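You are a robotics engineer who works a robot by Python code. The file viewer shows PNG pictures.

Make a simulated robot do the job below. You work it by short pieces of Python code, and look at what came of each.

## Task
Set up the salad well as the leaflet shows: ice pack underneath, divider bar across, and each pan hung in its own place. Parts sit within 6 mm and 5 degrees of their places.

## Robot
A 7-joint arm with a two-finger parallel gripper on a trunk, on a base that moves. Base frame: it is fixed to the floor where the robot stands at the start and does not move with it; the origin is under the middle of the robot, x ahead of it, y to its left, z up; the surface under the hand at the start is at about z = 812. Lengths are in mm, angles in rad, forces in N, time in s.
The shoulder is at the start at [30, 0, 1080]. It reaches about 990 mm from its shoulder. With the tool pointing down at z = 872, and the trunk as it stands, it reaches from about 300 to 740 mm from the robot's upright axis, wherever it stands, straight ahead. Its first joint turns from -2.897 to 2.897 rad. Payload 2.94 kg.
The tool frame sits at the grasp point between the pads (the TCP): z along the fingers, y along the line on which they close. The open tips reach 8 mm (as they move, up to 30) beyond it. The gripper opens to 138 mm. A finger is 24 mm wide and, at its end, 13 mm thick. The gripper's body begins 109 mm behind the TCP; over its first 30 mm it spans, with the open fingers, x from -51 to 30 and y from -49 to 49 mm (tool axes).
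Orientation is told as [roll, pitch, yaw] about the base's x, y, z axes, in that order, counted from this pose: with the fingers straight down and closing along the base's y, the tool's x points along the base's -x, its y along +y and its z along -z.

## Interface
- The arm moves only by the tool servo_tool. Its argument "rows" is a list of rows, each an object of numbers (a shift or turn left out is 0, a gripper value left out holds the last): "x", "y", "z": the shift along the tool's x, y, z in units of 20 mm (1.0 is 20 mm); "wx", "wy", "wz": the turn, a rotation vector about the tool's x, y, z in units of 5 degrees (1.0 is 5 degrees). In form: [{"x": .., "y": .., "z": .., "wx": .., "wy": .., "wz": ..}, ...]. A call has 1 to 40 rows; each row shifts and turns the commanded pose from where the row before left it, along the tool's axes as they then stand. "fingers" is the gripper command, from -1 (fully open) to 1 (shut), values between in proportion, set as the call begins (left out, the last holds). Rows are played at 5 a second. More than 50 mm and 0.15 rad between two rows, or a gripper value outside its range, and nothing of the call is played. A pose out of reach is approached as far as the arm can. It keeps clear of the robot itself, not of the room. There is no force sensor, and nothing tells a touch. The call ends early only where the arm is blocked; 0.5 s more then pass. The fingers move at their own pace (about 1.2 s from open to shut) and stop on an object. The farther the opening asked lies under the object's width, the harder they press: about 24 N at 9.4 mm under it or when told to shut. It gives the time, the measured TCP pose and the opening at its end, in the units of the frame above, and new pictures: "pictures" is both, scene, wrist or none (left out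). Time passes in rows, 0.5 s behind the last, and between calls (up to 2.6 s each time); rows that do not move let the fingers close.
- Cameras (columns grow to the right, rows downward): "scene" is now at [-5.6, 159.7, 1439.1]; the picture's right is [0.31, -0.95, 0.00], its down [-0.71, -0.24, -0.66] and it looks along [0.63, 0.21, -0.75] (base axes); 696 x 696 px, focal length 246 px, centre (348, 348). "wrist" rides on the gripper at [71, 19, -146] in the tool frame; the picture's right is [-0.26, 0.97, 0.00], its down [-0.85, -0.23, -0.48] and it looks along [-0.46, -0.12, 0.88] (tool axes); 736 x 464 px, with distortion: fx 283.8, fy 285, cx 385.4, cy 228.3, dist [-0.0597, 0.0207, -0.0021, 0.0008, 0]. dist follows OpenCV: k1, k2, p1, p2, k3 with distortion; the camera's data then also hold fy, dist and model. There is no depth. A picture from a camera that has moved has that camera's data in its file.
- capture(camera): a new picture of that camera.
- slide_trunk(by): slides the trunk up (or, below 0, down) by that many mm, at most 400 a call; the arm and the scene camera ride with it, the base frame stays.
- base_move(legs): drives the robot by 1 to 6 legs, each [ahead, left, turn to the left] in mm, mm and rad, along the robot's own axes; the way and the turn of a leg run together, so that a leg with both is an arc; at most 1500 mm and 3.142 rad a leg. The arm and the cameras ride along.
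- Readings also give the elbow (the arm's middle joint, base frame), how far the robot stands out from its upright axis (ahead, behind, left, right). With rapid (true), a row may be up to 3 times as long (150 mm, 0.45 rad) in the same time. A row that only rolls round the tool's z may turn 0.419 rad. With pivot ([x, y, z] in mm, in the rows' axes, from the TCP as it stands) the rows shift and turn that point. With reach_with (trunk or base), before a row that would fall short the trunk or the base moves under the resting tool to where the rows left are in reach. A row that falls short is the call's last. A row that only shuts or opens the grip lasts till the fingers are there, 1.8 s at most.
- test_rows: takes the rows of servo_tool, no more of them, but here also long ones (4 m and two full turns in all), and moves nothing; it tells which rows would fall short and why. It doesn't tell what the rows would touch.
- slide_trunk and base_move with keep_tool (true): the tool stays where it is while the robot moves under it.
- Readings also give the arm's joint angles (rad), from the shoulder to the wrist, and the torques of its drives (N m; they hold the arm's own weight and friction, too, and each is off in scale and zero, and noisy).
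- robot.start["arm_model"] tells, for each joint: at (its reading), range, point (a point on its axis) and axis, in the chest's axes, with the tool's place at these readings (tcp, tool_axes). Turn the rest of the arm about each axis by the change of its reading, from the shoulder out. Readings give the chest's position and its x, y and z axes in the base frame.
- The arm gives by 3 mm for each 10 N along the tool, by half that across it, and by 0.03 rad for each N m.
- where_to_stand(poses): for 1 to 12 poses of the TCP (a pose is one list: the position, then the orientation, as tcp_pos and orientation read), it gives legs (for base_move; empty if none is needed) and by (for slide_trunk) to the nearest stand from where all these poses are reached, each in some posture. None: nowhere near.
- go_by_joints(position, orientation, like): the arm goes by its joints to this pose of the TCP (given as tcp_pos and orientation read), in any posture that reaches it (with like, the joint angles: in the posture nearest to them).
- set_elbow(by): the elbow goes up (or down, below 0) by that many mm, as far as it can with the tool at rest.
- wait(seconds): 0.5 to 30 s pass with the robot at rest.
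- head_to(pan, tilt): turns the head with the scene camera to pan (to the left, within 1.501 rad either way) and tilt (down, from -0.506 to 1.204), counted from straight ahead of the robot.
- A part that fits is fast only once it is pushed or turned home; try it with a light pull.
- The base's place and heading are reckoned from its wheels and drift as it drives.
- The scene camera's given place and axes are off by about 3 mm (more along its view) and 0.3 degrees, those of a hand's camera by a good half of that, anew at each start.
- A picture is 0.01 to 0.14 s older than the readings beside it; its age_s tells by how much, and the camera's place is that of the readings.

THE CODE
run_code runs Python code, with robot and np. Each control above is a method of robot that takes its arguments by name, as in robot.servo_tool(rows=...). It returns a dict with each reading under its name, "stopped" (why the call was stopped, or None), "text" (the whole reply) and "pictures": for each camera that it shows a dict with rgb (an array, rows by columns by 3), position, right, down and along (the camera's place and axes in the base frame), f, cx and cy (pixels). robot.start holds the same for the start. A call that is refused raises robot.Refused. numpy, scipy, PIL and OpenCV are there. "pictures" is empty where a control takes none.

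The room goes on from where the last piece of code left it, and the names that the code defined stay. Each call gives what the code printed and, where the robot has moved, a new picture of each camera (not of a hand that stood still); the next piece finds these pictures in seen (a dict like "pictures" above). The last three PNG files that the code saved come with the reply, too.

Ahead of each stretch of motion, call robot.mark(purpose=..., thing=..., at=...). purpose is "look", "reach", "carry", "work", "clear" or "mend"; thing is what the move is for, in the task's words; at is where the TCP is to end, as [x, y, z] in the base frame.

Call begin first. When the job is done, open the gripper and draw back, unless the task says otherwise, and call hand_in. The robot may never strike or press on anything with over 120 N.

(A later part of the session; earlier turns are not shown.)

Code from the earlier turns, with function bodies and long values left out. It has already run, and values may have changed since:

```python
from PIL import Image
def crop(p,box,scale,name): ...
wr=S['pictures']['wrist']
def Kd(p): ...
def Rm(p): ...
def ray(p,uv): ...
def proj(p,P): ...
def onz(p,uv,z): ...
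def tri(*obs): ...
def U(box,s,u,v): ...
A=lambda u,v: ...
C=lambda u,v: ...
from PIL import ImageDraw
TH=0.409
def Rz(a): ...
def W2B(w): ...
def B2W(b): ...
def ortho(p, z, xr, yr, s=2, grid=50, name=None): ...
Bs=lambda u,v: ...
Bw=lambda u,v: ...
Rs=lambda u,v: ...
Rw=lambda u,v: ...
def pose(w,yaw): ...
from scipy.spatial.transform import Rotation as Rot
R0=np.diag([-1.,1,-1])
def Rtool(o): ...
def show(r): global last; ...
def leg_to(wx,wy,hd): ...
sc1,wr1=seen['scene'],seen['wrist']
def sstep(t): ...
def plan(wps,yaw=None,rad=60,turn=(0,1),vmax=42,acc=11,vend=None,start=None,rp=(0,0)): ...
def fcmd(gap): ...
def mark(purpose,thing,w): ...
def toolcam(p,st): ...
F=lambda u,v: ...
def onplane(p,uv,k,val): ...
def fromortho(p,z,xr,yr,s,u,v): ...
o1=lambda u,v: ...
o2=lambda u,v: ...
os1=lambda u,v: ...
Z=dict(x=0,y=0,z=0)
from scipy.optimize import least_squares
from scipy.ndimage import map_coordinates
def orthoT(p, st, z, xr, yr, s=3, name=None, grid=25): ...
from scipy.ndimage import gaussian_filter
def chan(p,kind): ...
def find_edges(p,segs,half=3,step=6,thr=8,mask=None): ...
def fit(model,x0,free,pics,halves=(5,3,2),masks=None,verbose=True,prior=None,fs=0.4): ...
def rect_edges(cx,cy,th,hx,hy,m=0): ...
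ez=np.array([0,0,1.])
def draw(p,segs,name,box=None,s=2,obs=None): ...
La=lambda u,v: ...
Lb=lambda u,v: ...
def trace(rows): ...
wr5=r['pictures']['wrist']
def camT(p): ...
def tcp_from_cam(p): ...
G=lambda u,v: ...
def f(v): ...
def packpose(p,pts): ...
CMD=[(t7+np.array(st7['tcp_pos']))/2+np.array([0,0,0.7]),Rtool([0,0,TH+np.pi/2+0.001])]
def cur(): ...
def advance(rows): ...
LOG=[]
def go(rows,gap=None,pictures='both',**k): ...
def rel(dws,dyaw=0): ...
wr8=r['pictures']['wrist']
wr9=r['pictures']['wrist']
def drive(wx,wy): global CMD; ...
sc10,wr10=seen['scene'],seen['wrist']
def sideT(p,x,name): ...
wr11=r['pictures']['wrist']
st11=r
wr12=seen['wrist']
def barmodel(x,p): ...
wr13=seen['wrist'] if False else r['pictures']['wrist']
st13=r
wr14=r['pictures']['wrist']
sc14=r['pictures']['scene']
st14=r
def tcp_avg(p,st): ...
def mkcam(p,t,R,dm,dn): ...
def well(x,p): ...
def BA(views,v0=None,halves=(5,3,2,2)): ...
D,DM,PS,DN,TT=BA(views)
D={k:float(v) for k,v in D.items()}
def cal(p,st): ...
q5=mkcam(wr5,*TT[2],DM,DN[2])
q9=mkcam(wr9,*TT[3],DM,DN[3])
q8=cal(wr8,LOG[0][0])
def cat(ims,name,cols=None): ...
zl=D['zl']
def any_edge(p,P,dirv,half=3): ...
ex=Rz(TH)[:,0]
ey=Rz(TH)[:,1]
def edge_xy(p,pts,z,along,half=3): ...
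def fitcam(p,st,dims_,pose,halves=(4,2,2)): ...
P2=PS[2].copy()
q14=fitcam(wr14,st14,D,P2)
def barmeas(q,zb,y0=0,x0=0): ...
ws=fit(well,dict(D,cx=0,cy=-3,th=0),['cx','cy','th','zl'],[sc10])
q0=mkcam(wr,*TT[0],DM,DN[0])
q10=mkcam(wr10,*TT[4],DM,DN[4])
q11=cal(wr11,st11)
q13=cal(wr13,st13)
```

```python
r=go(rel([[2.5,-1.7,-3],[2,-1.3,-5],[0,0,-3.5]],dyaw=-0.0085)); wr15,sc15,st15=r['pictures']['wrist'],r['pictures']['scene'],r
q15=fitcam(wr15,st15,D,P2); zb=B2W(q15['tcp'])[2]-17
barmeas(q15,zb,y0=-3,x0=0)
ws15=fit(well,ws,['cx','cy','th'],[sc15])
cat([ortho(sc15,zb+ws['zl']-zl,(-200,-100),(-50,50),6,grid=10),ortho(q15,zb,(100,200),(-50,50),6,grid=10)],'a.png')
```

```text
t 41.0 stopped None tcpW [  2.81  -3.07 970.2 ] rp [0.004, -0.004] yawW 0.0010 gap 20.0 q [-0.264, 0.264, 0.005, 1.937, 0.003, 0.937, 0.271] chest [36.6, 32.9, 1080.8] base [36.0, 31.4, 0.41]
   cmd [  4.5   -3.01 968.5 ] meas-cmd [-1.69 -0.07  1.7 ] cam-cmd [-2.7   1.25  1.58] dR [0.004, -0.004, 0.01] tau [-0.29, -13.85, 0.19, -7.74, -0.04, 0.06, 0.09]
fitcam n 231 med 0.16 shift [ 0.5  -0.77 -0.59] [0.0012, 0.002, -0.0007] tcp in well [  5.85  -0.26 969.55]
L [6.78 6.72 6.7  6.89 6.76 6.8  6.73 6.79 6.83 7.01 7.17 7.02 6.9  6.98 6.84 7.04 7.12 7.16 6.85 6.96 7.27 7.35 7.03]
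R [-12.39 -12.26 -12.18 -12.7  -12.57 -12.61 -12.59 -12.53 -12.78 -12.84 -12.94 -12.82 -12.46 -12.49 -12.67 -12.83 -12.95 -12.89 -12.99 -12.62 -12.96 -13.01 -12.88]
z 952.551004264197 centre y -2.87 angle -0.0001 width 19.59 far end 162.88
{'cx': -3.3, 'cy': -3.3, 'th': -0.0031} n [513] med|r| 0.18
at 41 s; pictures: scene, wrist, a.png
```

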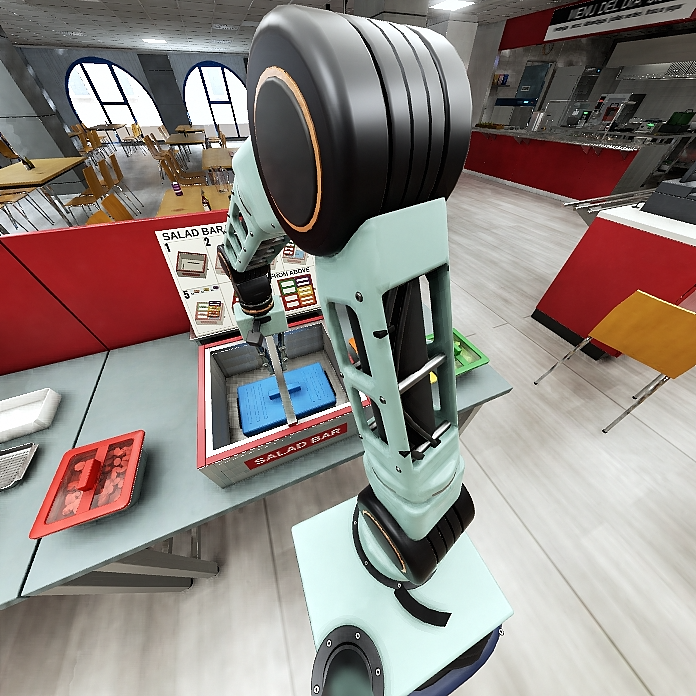

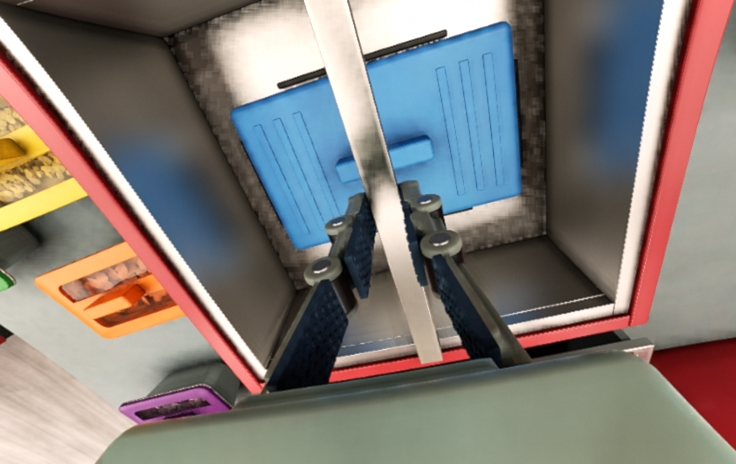

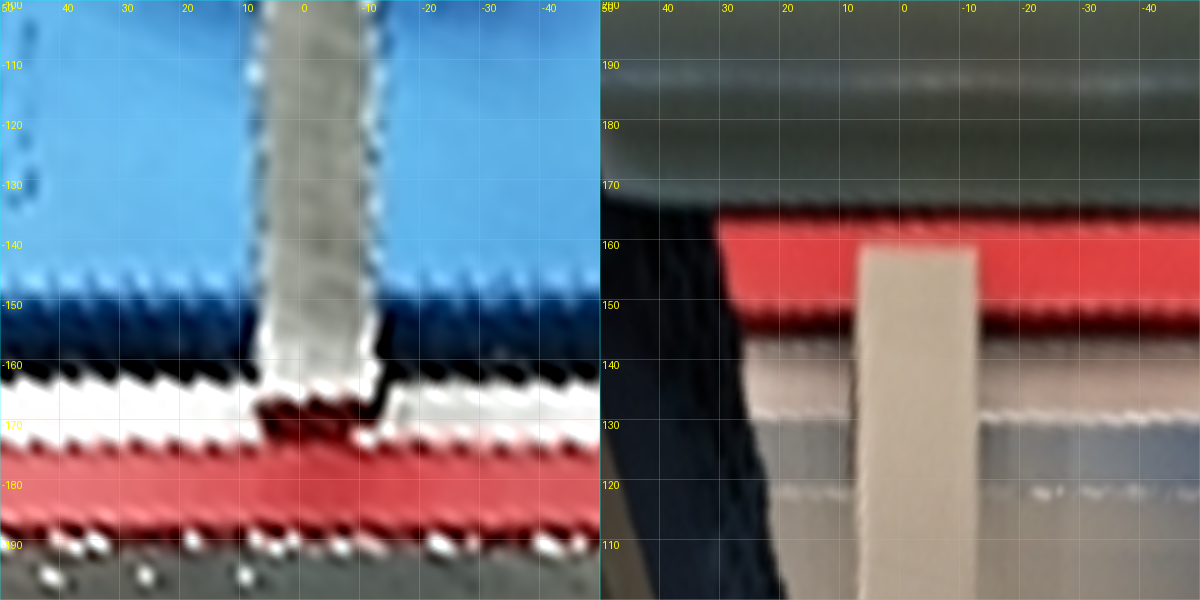

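```python
r=go(rel([[0.3,0,-3],[0,0,-4.5],[0,0,-4.5],[0,0,-3.5]])); wr16,sc16,st16=r['pictures']['wrist'],r['pictures']['scene'],r
q16=fitcam(wr16,st16,D,P2); zb=B2W(q16['tcp'])[2]-17
cat([ortho(sc16,ws['zl'],(-200,-100),(-50,50),6,grid=10),ortho(q16,zl,(100,200),(-50,50),6,grid=10)],'a.png')
crop(wr16,(370,300,490,390),9,'c.png'); crop(sc16,(240,320,330,450),8,'b.png')
```

```text
t 42.2 stopped None tcpW [  2.76  -2.94 953.  ] rp [0.004, -0.004] yawW 0.0010 gap 20.0 q [-0.264, 0.286, 0.005, 1.957, 0.003, 0.894, 0.269] chest [36.6, 32.9, 1080.9] base [36.0, 31.4, 0.41]
   cmd [  4.8   -3.01 953.  ] meas-cmd [-2.04  0.07  0.  ] cam-cmd [-2.58 -0.26  0.61] dR [0.004, -0.004, 0.01] tau [0.14, -13.95, -0.07, -7.7, -0.06, 0.13, 0.03]
fitcam n 188 med 0.15 shift [ 1.27 -0.32  0.52] [0.0001, 0.0016, -0.0006] tcp in well [  6.79  -0.51 953.83]
at 42 s; pictures: scene, wrist, a.png, c.png, b.png
```

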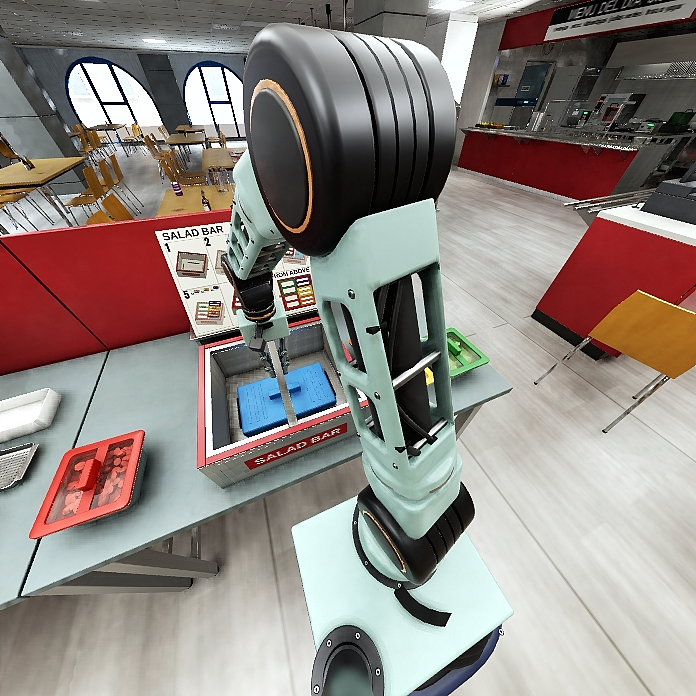

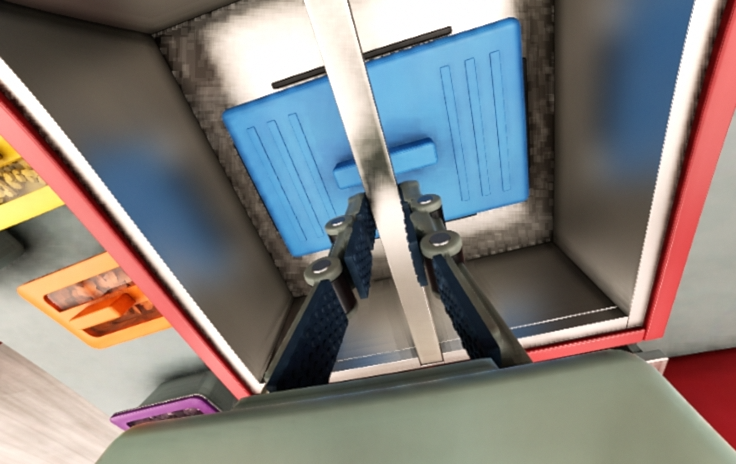

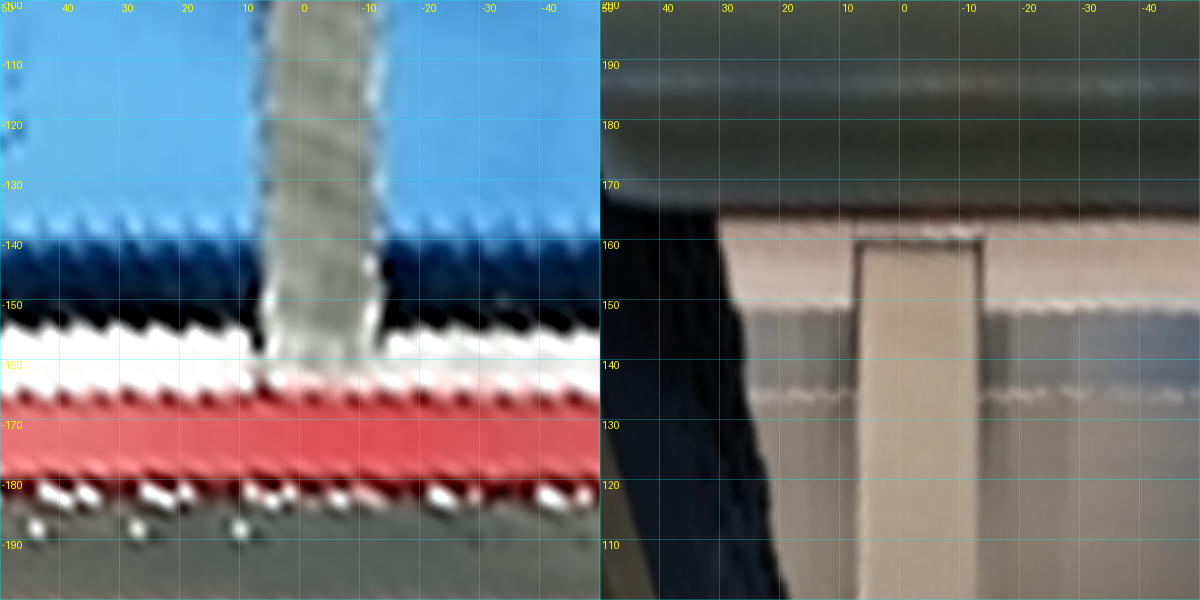

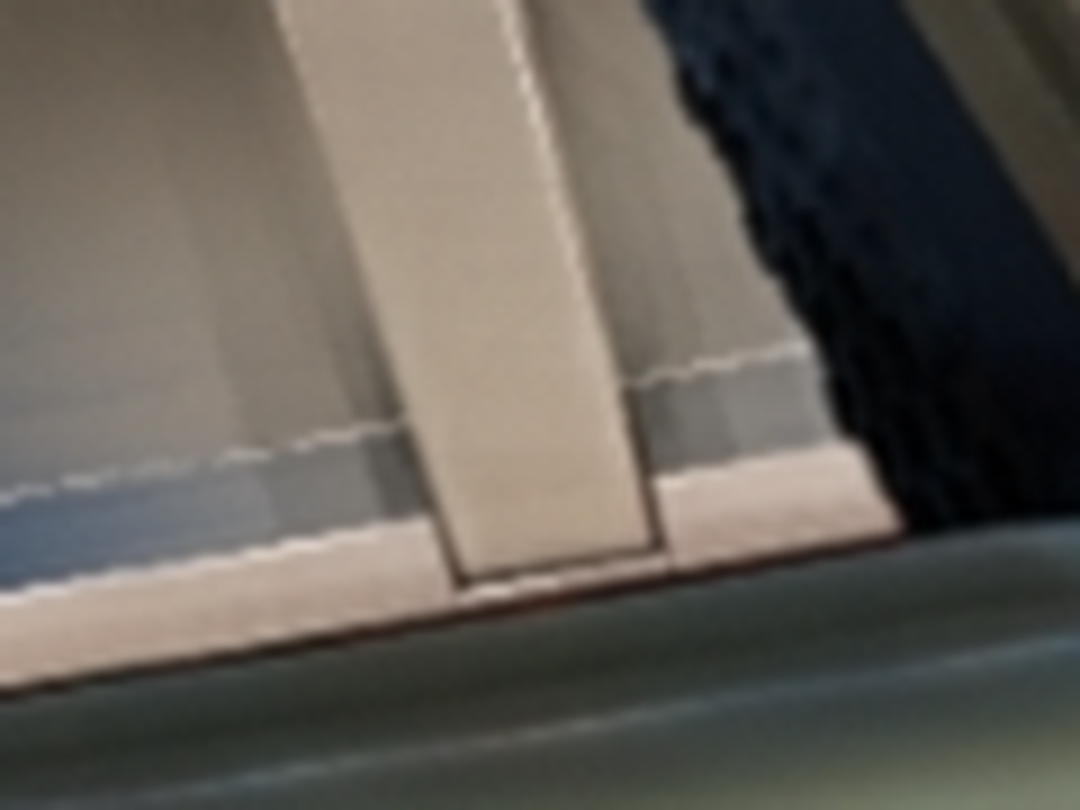

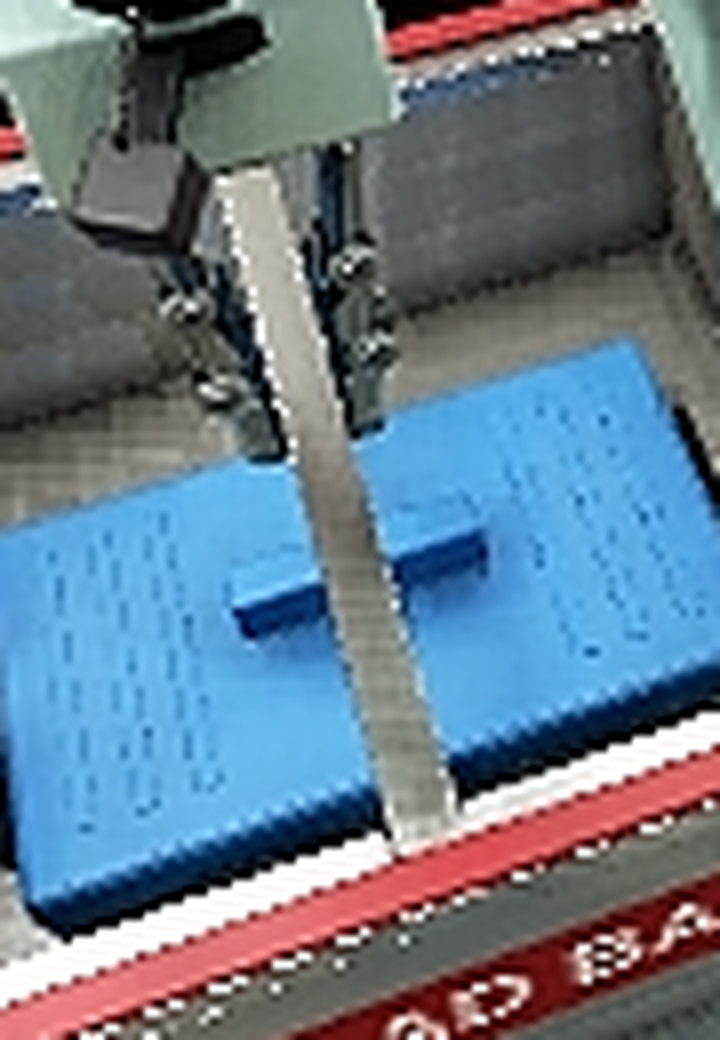

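```python
def pan(x,p):
    return [(a+x['z']*ez,b+x['z']*ez,x['ch'],-n) for a,b,n in rect_edges(x['cx'],x['cy'],x['th'],x['hx'],x['hy'],14)]
q1=mkcam(wr1,*TT[1],DM,DN[1])
def clean(p): return {k:v for k,v in p.items() if not k.startswith('_')}
red=dict(cx=-80,cy=425,th=-0.03,z=872,hx=88,hy=81,ch='red')
for nm,p in [('wr1',q1),('sc1',sc1),('sc10',sc10),('sc16',sc16)]:
    print(nm,end=' '); f_=fit(pan,red,['cx','cy','th','hx','hy'],[p],halves=(7,4,2))
f_=fit(pan,red,['cx','cy','th','hx','hy','z'],[q1,sc1],halves=(7,4,2))
for nm,m in [('orange',dict(cx=59,cy=-331,th=0.08,hx=54,hy=88,ch='orange')),('yellow',dict(cx=-106,cy=-328,th=0.08,hx=54,hy=88,ch='yellow')),('purple',dict(cx=302,cy=-427,th=0.08,hx=54,hy=88,ch='purple'))]:
    print(nm,end=' '); fit(pan,dict(m,z=872),['cx','cy','th','hx','hy'],[q10],halves=(7,4,2))
    print(nm,end=' '); fit(pan,dict(m,z=872),['cx','cy','th','hx','hy','z'],[q10,q11,q13],halves=(7,4,2))
cat([ortho(q1,872,(-190,30),(320,540),3,grid=20),ortho(sc16,872,(-190,30),(320,540),3,grid=20)],'a.png')
crop(wr13,(480,150,736,410),4,'b.png')
```

```text
wr1 {'cx': -75.8, 'cy': 423.1, 'th': -0.0438, 'hx': 88.1, 'hy': 81.2} n [92] med|r| 0.04
sc1 {'cx': -76.5, 'cy': 423.4, 'th': -0.0455, 'hx': 89.6, 'hy': 81.0} n [94] med|r| 0.04
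sc10 {'cx': -79.4, 'cy': 422.4, 'th': -0.0458, 'hx': 89.0, 'hy': 82.1} n [94] med|r| 0.05
sc16 {'cx': -79.5, 'cy': 422.6, 'th': -0.0453, 'hx': 89.0, 'hy': 81.9} n [94] med|r| 0.05
{'cx': -75.8, 'cy': 423.2, 'th': -0.0443, 'hx': 88.2, 'hy': 81.1, 'z': 872.2} n [92, 92] med|r| 0.11
orange {'cx': 61.0, 'cy': -334.5, 'th': 0.1037, 'hx': 54.3, 'hy': 88.5} n [69] med|r| 0.03
orange {'cx': 61.1, 'cy': -336.1, 'th': 0.1041, 'hx': 54.2, 'hy': 89.4, 'z': 872.8} n [70, 47, 29] med|r| 0.11
yellow {'cx': -101.2, 'cy': -331.6, 'th': 0.0823, 'hx': 54.4, 'hy': 88.7} n [67] med|r| 0.04
yellow {'cx': -102.2, 'cy': -330.5, 'th': 0.084, 'hx': 54.8, 'hy': 89.5, 'z': 868.7} n [69, 36, 0] med|r| 0.08
purple {'cx': 303.4, 'cy': -428.8, 'th': 0.0905, 'hx': 54.8, 'hy': 87.8} n [74] med|r| 0.03
purple {'cx': 304.8, 'cy': -428.7, 'th': 0.0914, 'hx': 55.5, 'hy': 88.4, 'z': 870.0} n [74, 64, 22] med|r| 0.16
at 42 s; pictures: a.png, b.png
```

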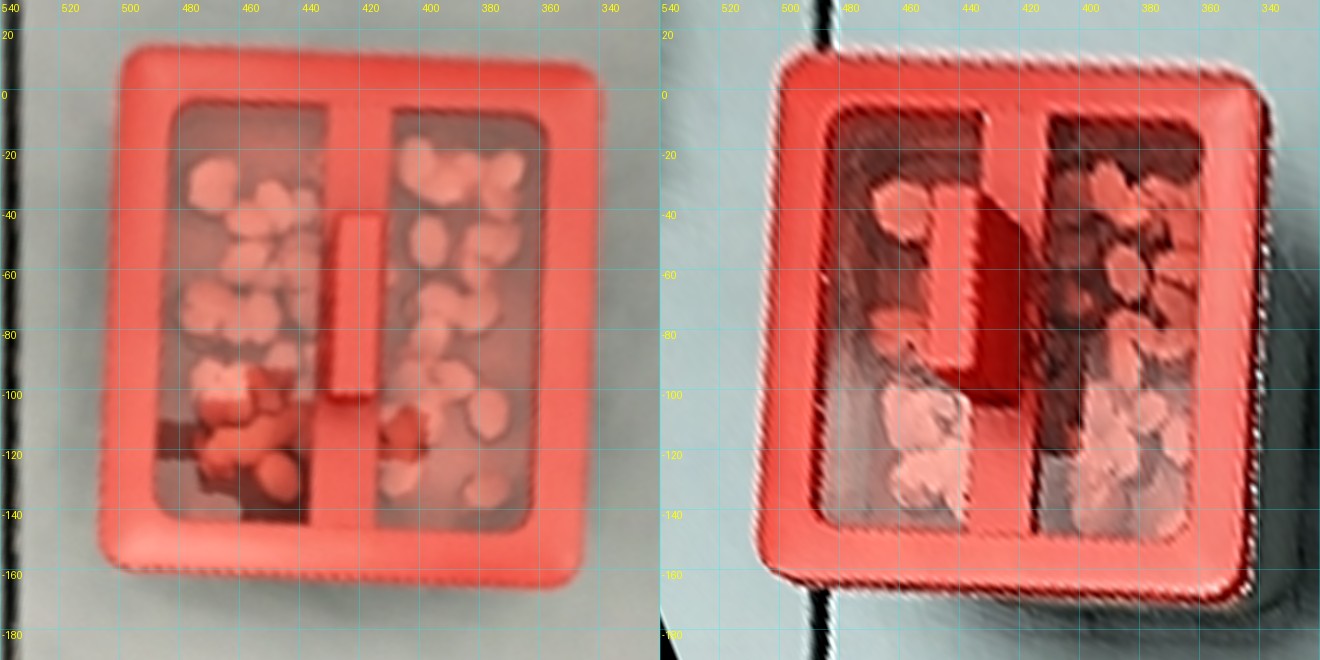

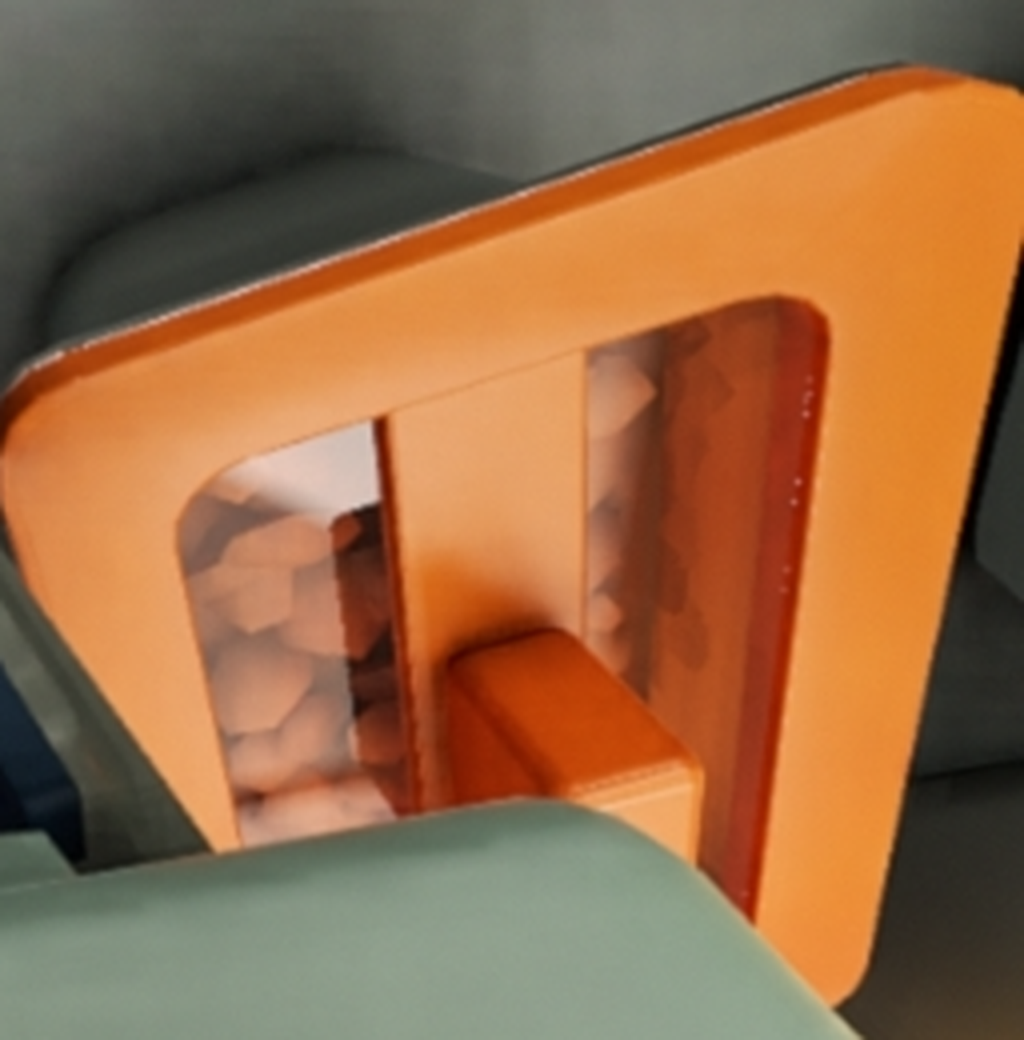

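```python
CMD[1]=Rot.from_rotvec(Rz(TH)@np.array([0.0048,-0.004,0.009])).as_matrix()@CMD[1]
CMD[0]=CMD[0]+Rz(TH)@np.array([-2.0,0,0.4])
mark('clear','divider bar',[3,-3,1000])
r=go([dict(Z)],gap=46,pictures=None)
mark('reach','red pan',[-79,424,902])
rows=plan([[2.8,-3,1025],[-79,424,1025],[-79,424,902]],yaw=-0.044,rad=[55,75],vend=(14,9))
print(len(rows),robot.test_rows(rows=rows)['text'])
r=go(rows); wr17,sc17,st17=r['pictures']['wrist'],r['pictures']['scene'],r
q17=cal(wr17,st17); f17=fit(pan,dict(red,cx=-79,cy=424,th=-0.044,z=873),['cx','cy','th','z'],[q17],halves=(7,4,2))
draw(q17,pan(f17,q17),'a.png',s=1.6,obs=f17['_obs'][0])
```

```text
t 43.0 stopped None tcpW [  2.68  -3.12 953.1 ] rp [0.004, -0.004] yawW 0.0010 gap 45.5 q [-0.262, 0.286, 0.005, 1.957, 0.003, 0.894, 0.269] chest [36.5, 32.8, 1080.9] base [36.0, 31.4, 0.41]
   cmd [  2.8   -3.01 953.4 ] meas-cmd [-0.12 -0.12 -0.3 ] cam-cmd  dR [-0.001, -0.0, 0.001] tau [0.06, -12.55, 0.23, -7.52, -0.08, 0.18, 0.07]
20 every row is in reach
t 47.4 stopped None tcpW [-77.38 423.94 901.7 ] rp [0.0, -0.003] yawW -0.0450 gap 45.5 q [-0.937, 0.901, 0.159, 1.077, -0.14, 1.175, 1.138] chest [36.5, 32.9, 1080.8] base [36.0, 31.4, 0.41]
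   cmd [-79. 424. 902.] meas-cmd [ 1.62 -0.06 -0.3 ] cam-cmd [ 0.19 -0.76 -0.48] dR [-0.0, -0.003, -0.001] tau [-0.09, -22.13, 0.92, -7.94, -0.07, 0.04, 0.11]
{'cx': -79.1, 'cy': 425.1, 'th': -0.041, 'z': 871.3} n [80] med|r| 0.08
at 47 s; pictures: scene, wrist, a.png
```

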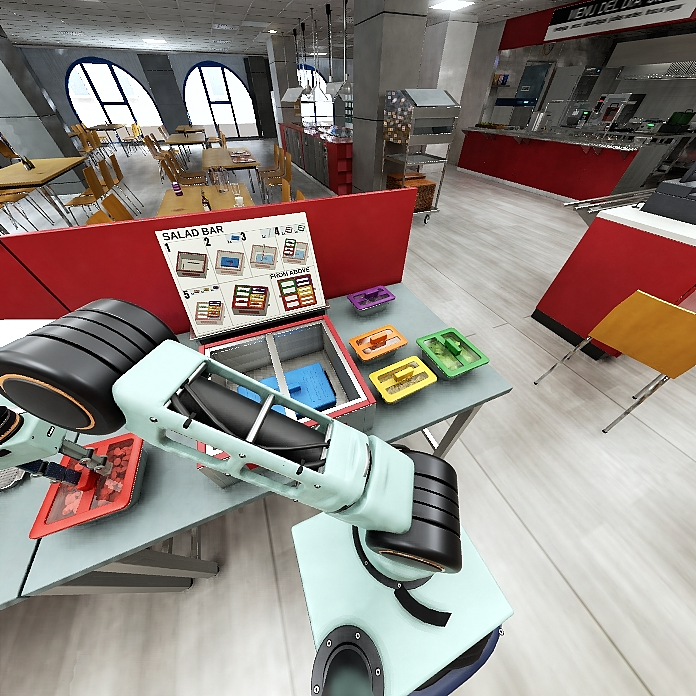

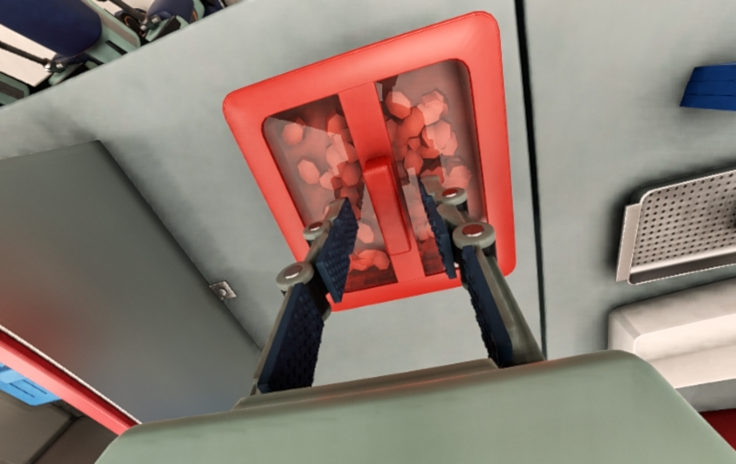

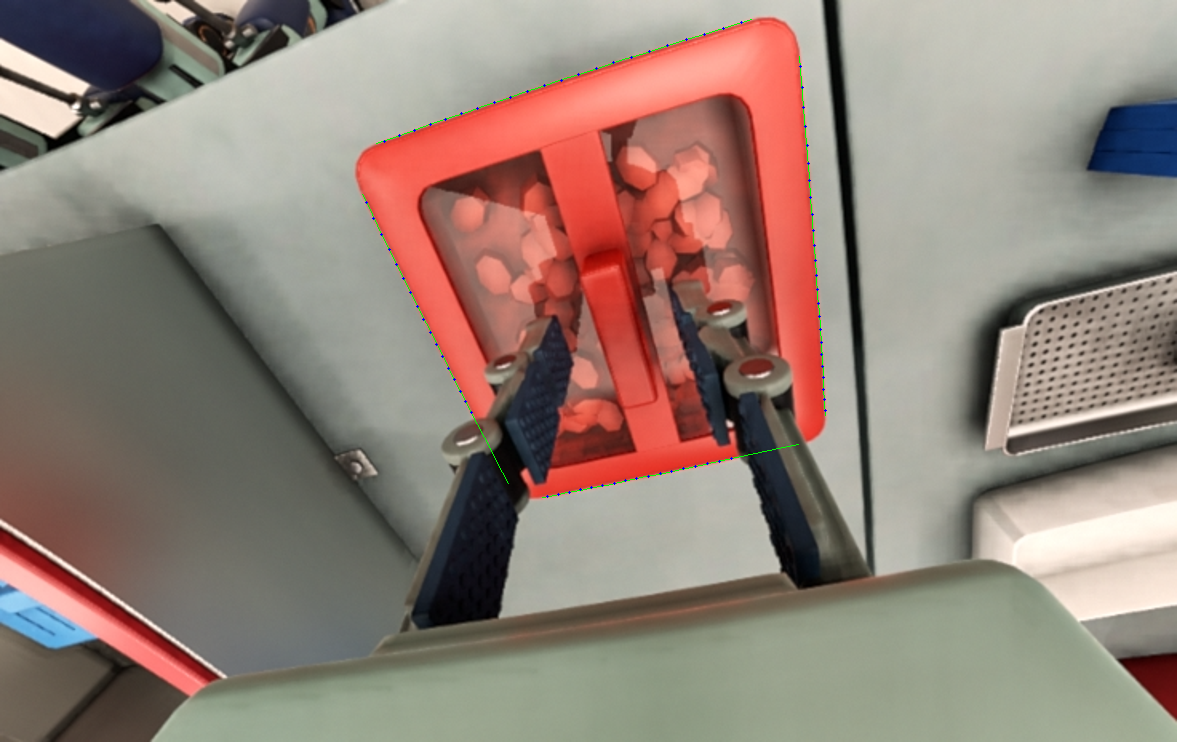

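```python
r=go(rel([[-0.8,1.2,-1.5],[0,0,0],[0,0,0]],dyaw=0.003),gap=0); wr18,st18=r['pictures']['wrist'],r
def inhand(p,m,depth=29):
    """pan pose in the tool frame (x forward = -tool x, y = tool y, depth of lid top), with tilts"""
    chan(p,m['ch']); q=mkcam(p,np.zeros(3),R0,DM,np.zeros(6))   # tool at origin, yaw 0
    def model(x,_):
        Rr=Rot.from_rotvec([x['rx'],x['ry'],0]).as_matrix()@Rz(x['th']); c=np.array([x['cx'],x['cy'],x['z']]); hx,hy=88,m['hw']; k=14; o=[]
        for n,a,b in [((1,0),(hx,-hy+k),(hx,hy-k)),((-1,0),(-hx,-hy+k),(-hx,hy-k)),((0,1),(-hx+k,hy),(hx-k,hy)),((0,-1),(-hx+k,-hy),(hx-k,-hy))]:
            o.append((c+Rr@np.r_[a,0],c+Rr@np.r_[b,0],m['ch'],-Rr@np.r_[n,0]))
        return o
    x=fit(model,dict(cx=0,cy=0,z=-depth,th=0,rx=0,ry=0),['cx','cy','z','th'],[q],halves=(6,3,2),mask=None) if False else fit(model,dict(cx=0,cy=0,z=-depth,th=0,rx=0,ry=0),['cx','cy','z','th'],[q],halves=(6,3,2))
    x2=fit(model,x,['cx','cy','z','th','rx','ry'],[q],halves=(3,2))
    return x,x2,model,q
RED=dict(ch='red',hw=81)
h18=inhand(wr18,RED)
```

```text
t 48.0 stopped None tcpW [-79.35 424.69 900.2 ] rp [0.0, -0.003] yawW -0.0450 gap 15.9 q [-0.941, 0.904, 0.159, 1.073, -0.14, 1.175, 1.14] chest [36.5, 32.9, 1080.8] base [36.0, 31.5, 0.41]
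   cmd [-79.8 425.2 900.5] meas-cmd [ 0.45 -0.51 -0.3 ] cam-cmd [-1.03 -0.98 -0.39] dR [-0.0, -0.003, -0.004] tau [-0.33, -21.52, 1.11, -8.2, -0.06, 0.16, 0.04]
{'cx': -0.3, 'cy': 0.3, 'z': -28.9, 'th': 0.0039} n [81] med|r| 0.08
{'cx': -0.2, 'cy': 0.2, 'z': -28.8, 'th': 0.0039, 'rx': 0.0029, 'ry': 0.0044} n [81] med|r| 0.06
at 48 s; pictures: scene, wrist
```

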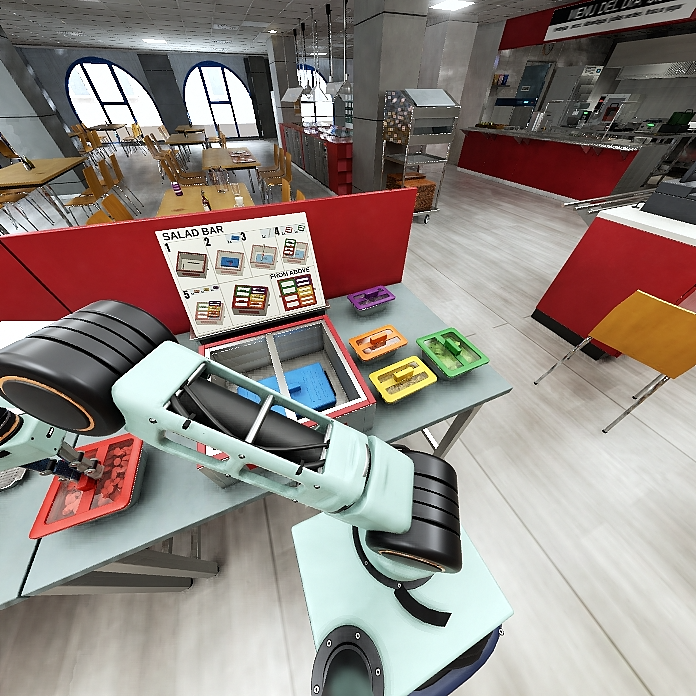

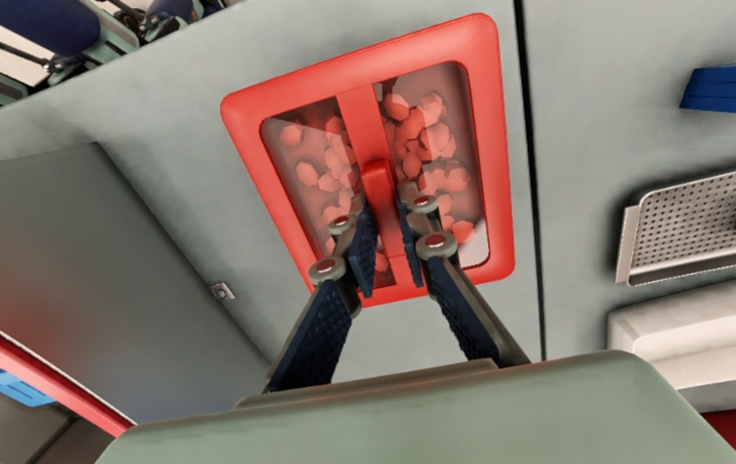

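```python
def place_xy(x,y): return np.array([P2[0],P2[1]])+(Rz(P2[2])@np.array([x,y,0]))[:2]
tx,ty=place_xy(-82,88.8)
mark('carry','red pan',[tx,ty,972])
rows=plan([[-80,418,1075],[tx,ty,1078],[tx,ty,997]],yaw=np.pi/2+P2[2],rad=[85,36],turn=(0.2,0.8),vmax=38,acc=9)
print(len(rows),robot.test_rows(rows=rows)['text']); print(trace(rows))
r=go(rows); wr19,sc19,st19=r['pictures']['wrist'],r['pictures']['scene'],r
def pan_in_well(p,st,m,depth=29):
    h=inhand(p,m,depth); q=fitcam(p,st,D,P2)
    x=h[0]; Rr=q['Rt']@R0  # frame of the in-hand measure
    c=B2W(q['tcp']+Rr@np.array([x['cx'],x['cy'],x['z']])); ang=Rot.from_matrix(Rr).as_euler('xyz')-[0,0,TH]
    rel_=Rz(-P2[2])@(c-[P2[0],P2[1],0])
    print('pan in well',rel_,'yaw off %.4f'%(ang[2]+x['th']-P2[2]-np.pi/2),'tool tilt',np.round(ang[:2],4).tolist())
    return q,rel_,ang[2]+x['th']-P2[2]-np.pi/2
q19,c19,a19=pan_in_well(wr19,st19,RED)
draw(q19,well(dict(D,cx=P2[0],cy=P2[1],th=P2[2]),q19)[:8],'a.png',s=1.6)
```

```text
24 every row is in reach
[[ -79.81  424.98  905.95   -0.04]
 [ -79.82  424.38  920.32   -0.04]
 [ -79.85  423.42  943.6    -0.04]
 [ -79.89  422.09  975.8    -0.04]
 [ -79.96  418.65 1013.34   -0.04]
 [ -80.17  405.67 1044.46    0.02]
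 [ -80.51  383.38 1064.4     0.14]
 [ -80.86  360.54 1072.83    0.28]
 [ -81.17  339.76 1075.56    0.41]
 [ -81.46  320.45 1075.88    0.55]
 [ -81.73  301.99 1076.05    0.68]
 [ -82.01  283.82 1076.21    0.81]
 [ -82.28  265.48 1076.38    0.95]
 [ -82.56  246.45 1076.55    1.08]
 [ -82.87  226.01 1076.73    1.22]
 [ -83.22  202.76 1076.94    1.35]
 [ -83.66  173.23 1077.21    1.48]
 [ -84.19  137.36 1077.54    1.57]
 [ -84.62  108.54 1076.24    1.57]
 [ -84.88   91.28 1064.3     1.57]
 [ -84.96   85.95 1040.14    1.57]
 [ -84.96   85.95 1016.84    1.57]
 [ -84.96   85.95 1002.46    1.57]
 [ -84.96   85.95  997.      1.57]]
t 53.3 stopped None tcpW [-84.06  86.68 998.7 ] rp [-0.004, 0.005] yawW 1.5650 gap 15.9 q [-0.255, 0.124, 0.33, 2.04, -0.052, 0.984, -0.953] chest [36.8, 33.2, 1080.8] base [36.0, 31.4, 0.41]
   cmd [-84.96  85.95 997.  ] meas-cmd [0.9  0.73 1.7 ] cam-cmd [0.29 1.68 0.59] dR [-0.005, -0.004, -0.005] tau [-0.02, -13.34, 0.61, -10.27, -0.05, 0.15, 0.05]
{'cx': -0.2, 'cy': 0.3, 'z': -28.9, 'th': 0.0008} n [81] med|r| 0.14
{'cx': -0.2, 'cy': 0.2, 'z': -28.9, 'th': 0.0007, 'rx': 0.0026, 'ry': 0.0035} n [81] med|r| 0.09
fitcam n 164 med 0.20 shift [ 0.99 -0.59 -0.51] [-0.0002, 0.0018, 0.0009] tcp in well [-80.34  89.48 997.63]
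pan in well [-80.6   89.07 968.69] yaw off -0.0027 tool tilt [-0.003, 0.0042]
at 53 s; pictures: scene, wrist, a.png
```

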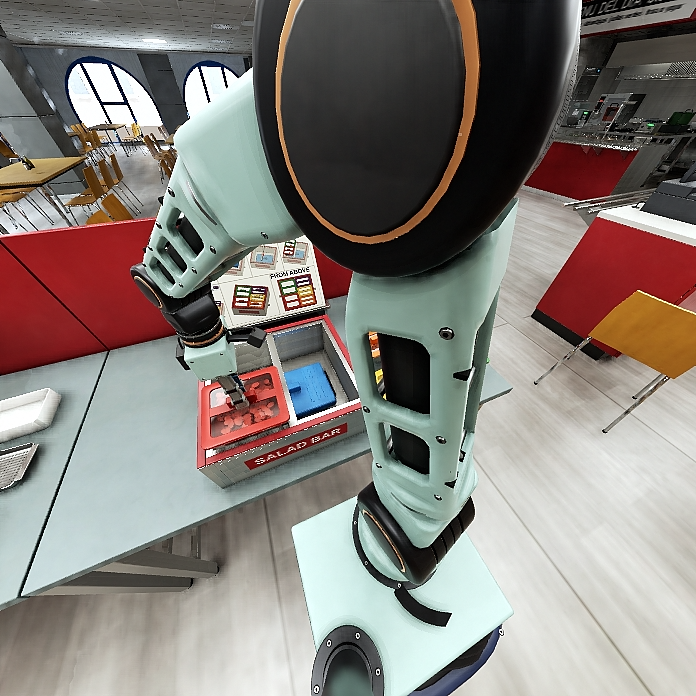

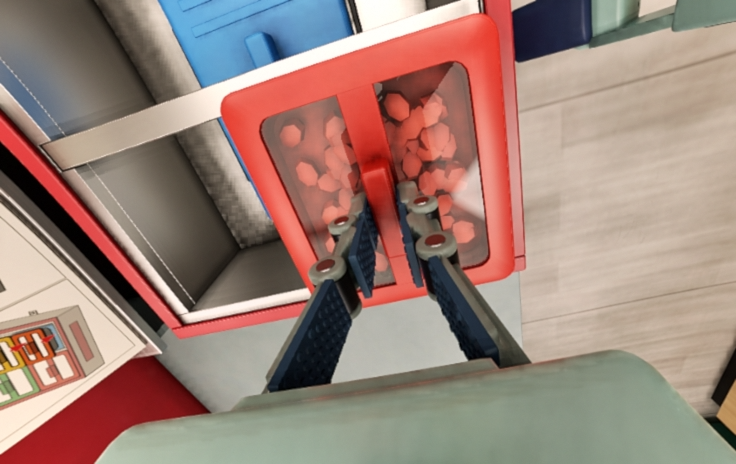

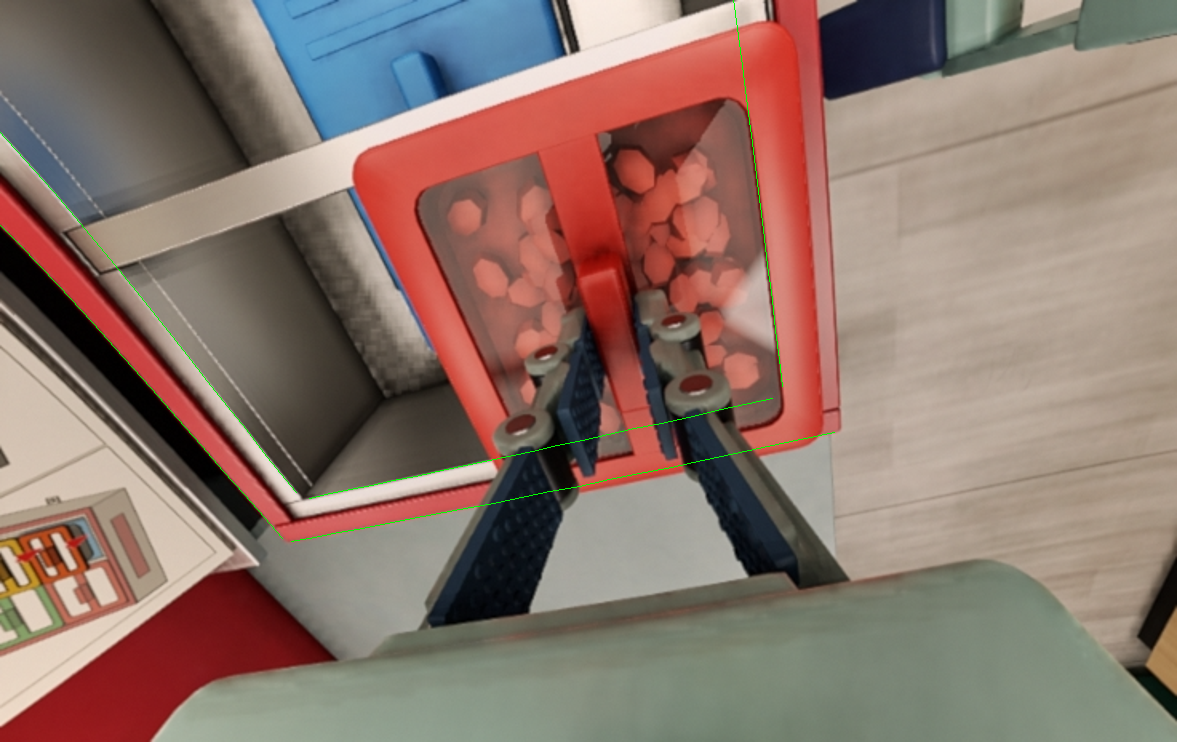

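```python
def check(q,name='a.png',xr=(-200,200),yr=(-110,210),z=None):
    s=3; z=z or D['zl']
    I=ortho(q,z,xr,yr,s,grid=0); Dr=ImageDraw.Draw(I,'RGBA')
    f=lambda x,y:(lambda w:((yr[1]-w[1])*s-.5,(xr[1]-w[0])*s-.5))(place_xy(x,y))
    for hx,hy in [(D['ix'],D['iy']),(D['bx'],D['by']),(162.5,10)]:
        Dr.line([f(hx,hy),f(hx,-hy),f(-hx,-hy),f(-hx,hy),f(hx,hy)],fill=(0,255,0,160))
    I.save(name)
check(q19)
e=edge_xy(q19,np.c_[np.full(8,-183.),np.linspace(20,160,8)],D['zl']+D['h'],ey); print('near outer',e[:,0]-P2[0])
e=edge_xy(q19,np.c_[np.full(8,177.),np.linspace(0,160,8)],D['zl']+D['h'],ey); print('far outer',e[:,0]-P2[0])
e=edge_xy(q19,np.c_[np.linspace(20,140,8),np.full(8,7.)],D['zl'],ex); e2=edge_xy(q19,np.c_[np.linspace(20,140,8),np.full(8,-13.)],D['zl'],ex); print('bar',e[:,1]-P2[1],e2[:,1]-P2[1])
```

```text
near outer [-179.36 -179.29 -179.18 -179.3  -179.38 -179.39 -179.36 -179.41]
far outer [179.89 179.86 180.   179.86 179.92 179.83 179.87 179.88]
bar [9.05 9.31 9.65 9.48 9.6  9.54 9.55 9.58] [ -9.66  -9.99 -10.24 -10.06 -10.15 -10.12 -10.25 -10.28]
at 53 s; pictures: a.png
```

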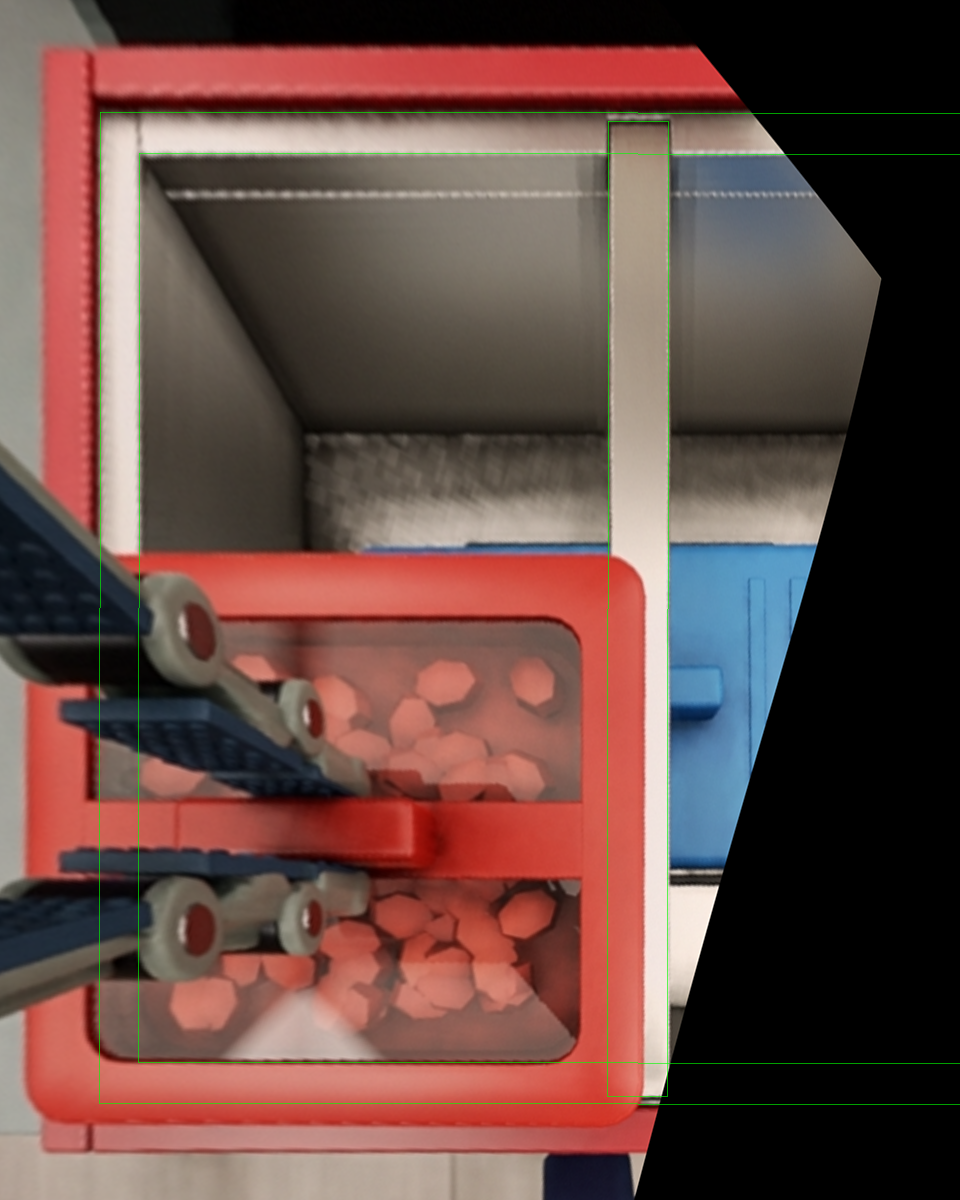

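```python
r=go(rel([[-0.9,0,-5],[-0.6,0,-10],[0,0,-8],[0,0,-4.5]],dyaw=0.002)); wr20,sc20,st20=r['pictures']['wrist'],r['pictures']['scene'],r
q20,c20,a20=pan_in_well(wr20,st20,RED); check(q20)
```

```text
t 54.3 stopped None tcpW [-85.86  87.57 973.9 ] rp [-0.006, 0.0] yawW 1.5660 gap 15.9 q [-0.26, 0.157, 0.33, 2.08, -0.068, 0.909, -0.937] chest [36.4, 32.8, 1081.1] base [36.0, 31.4, 0.41]
   cmd [-86.46  85.95 969.5 ] meas-cmd [0.61 1.62 4.4 ] cam-cmd [0.16 1.93 3.33] dR [-0.0, -0.006, -0.006] tau [0.46, -8.93, 0.07, -6.89, -0.24, 0.1, -0.01]
{'cx': -0.2, 'cy': 0.3, 'z': -28.9, 'th': 0.0011} n [79] med|r| 0.10
{'cx': -0.2, 'cy': 0.0, 'z': -28.9, 'th': 0.0007, 'rx': 0.0074, 'ry': -0.0028} n [80] med|r| 0.07
fitcam n 159 med 0.19 shift [ 0.82 -0.89 -0.02] [-0.0002, 0.0009, -0.0005] tcp in well [-82.23  89.75 973.35]
pan in well [-82.45  89.48 944.4 ] yaw off -0.0032 tool tilt [-0.0054, 0.0]
at 54 s; pictures: scene, wrist, a.png
```

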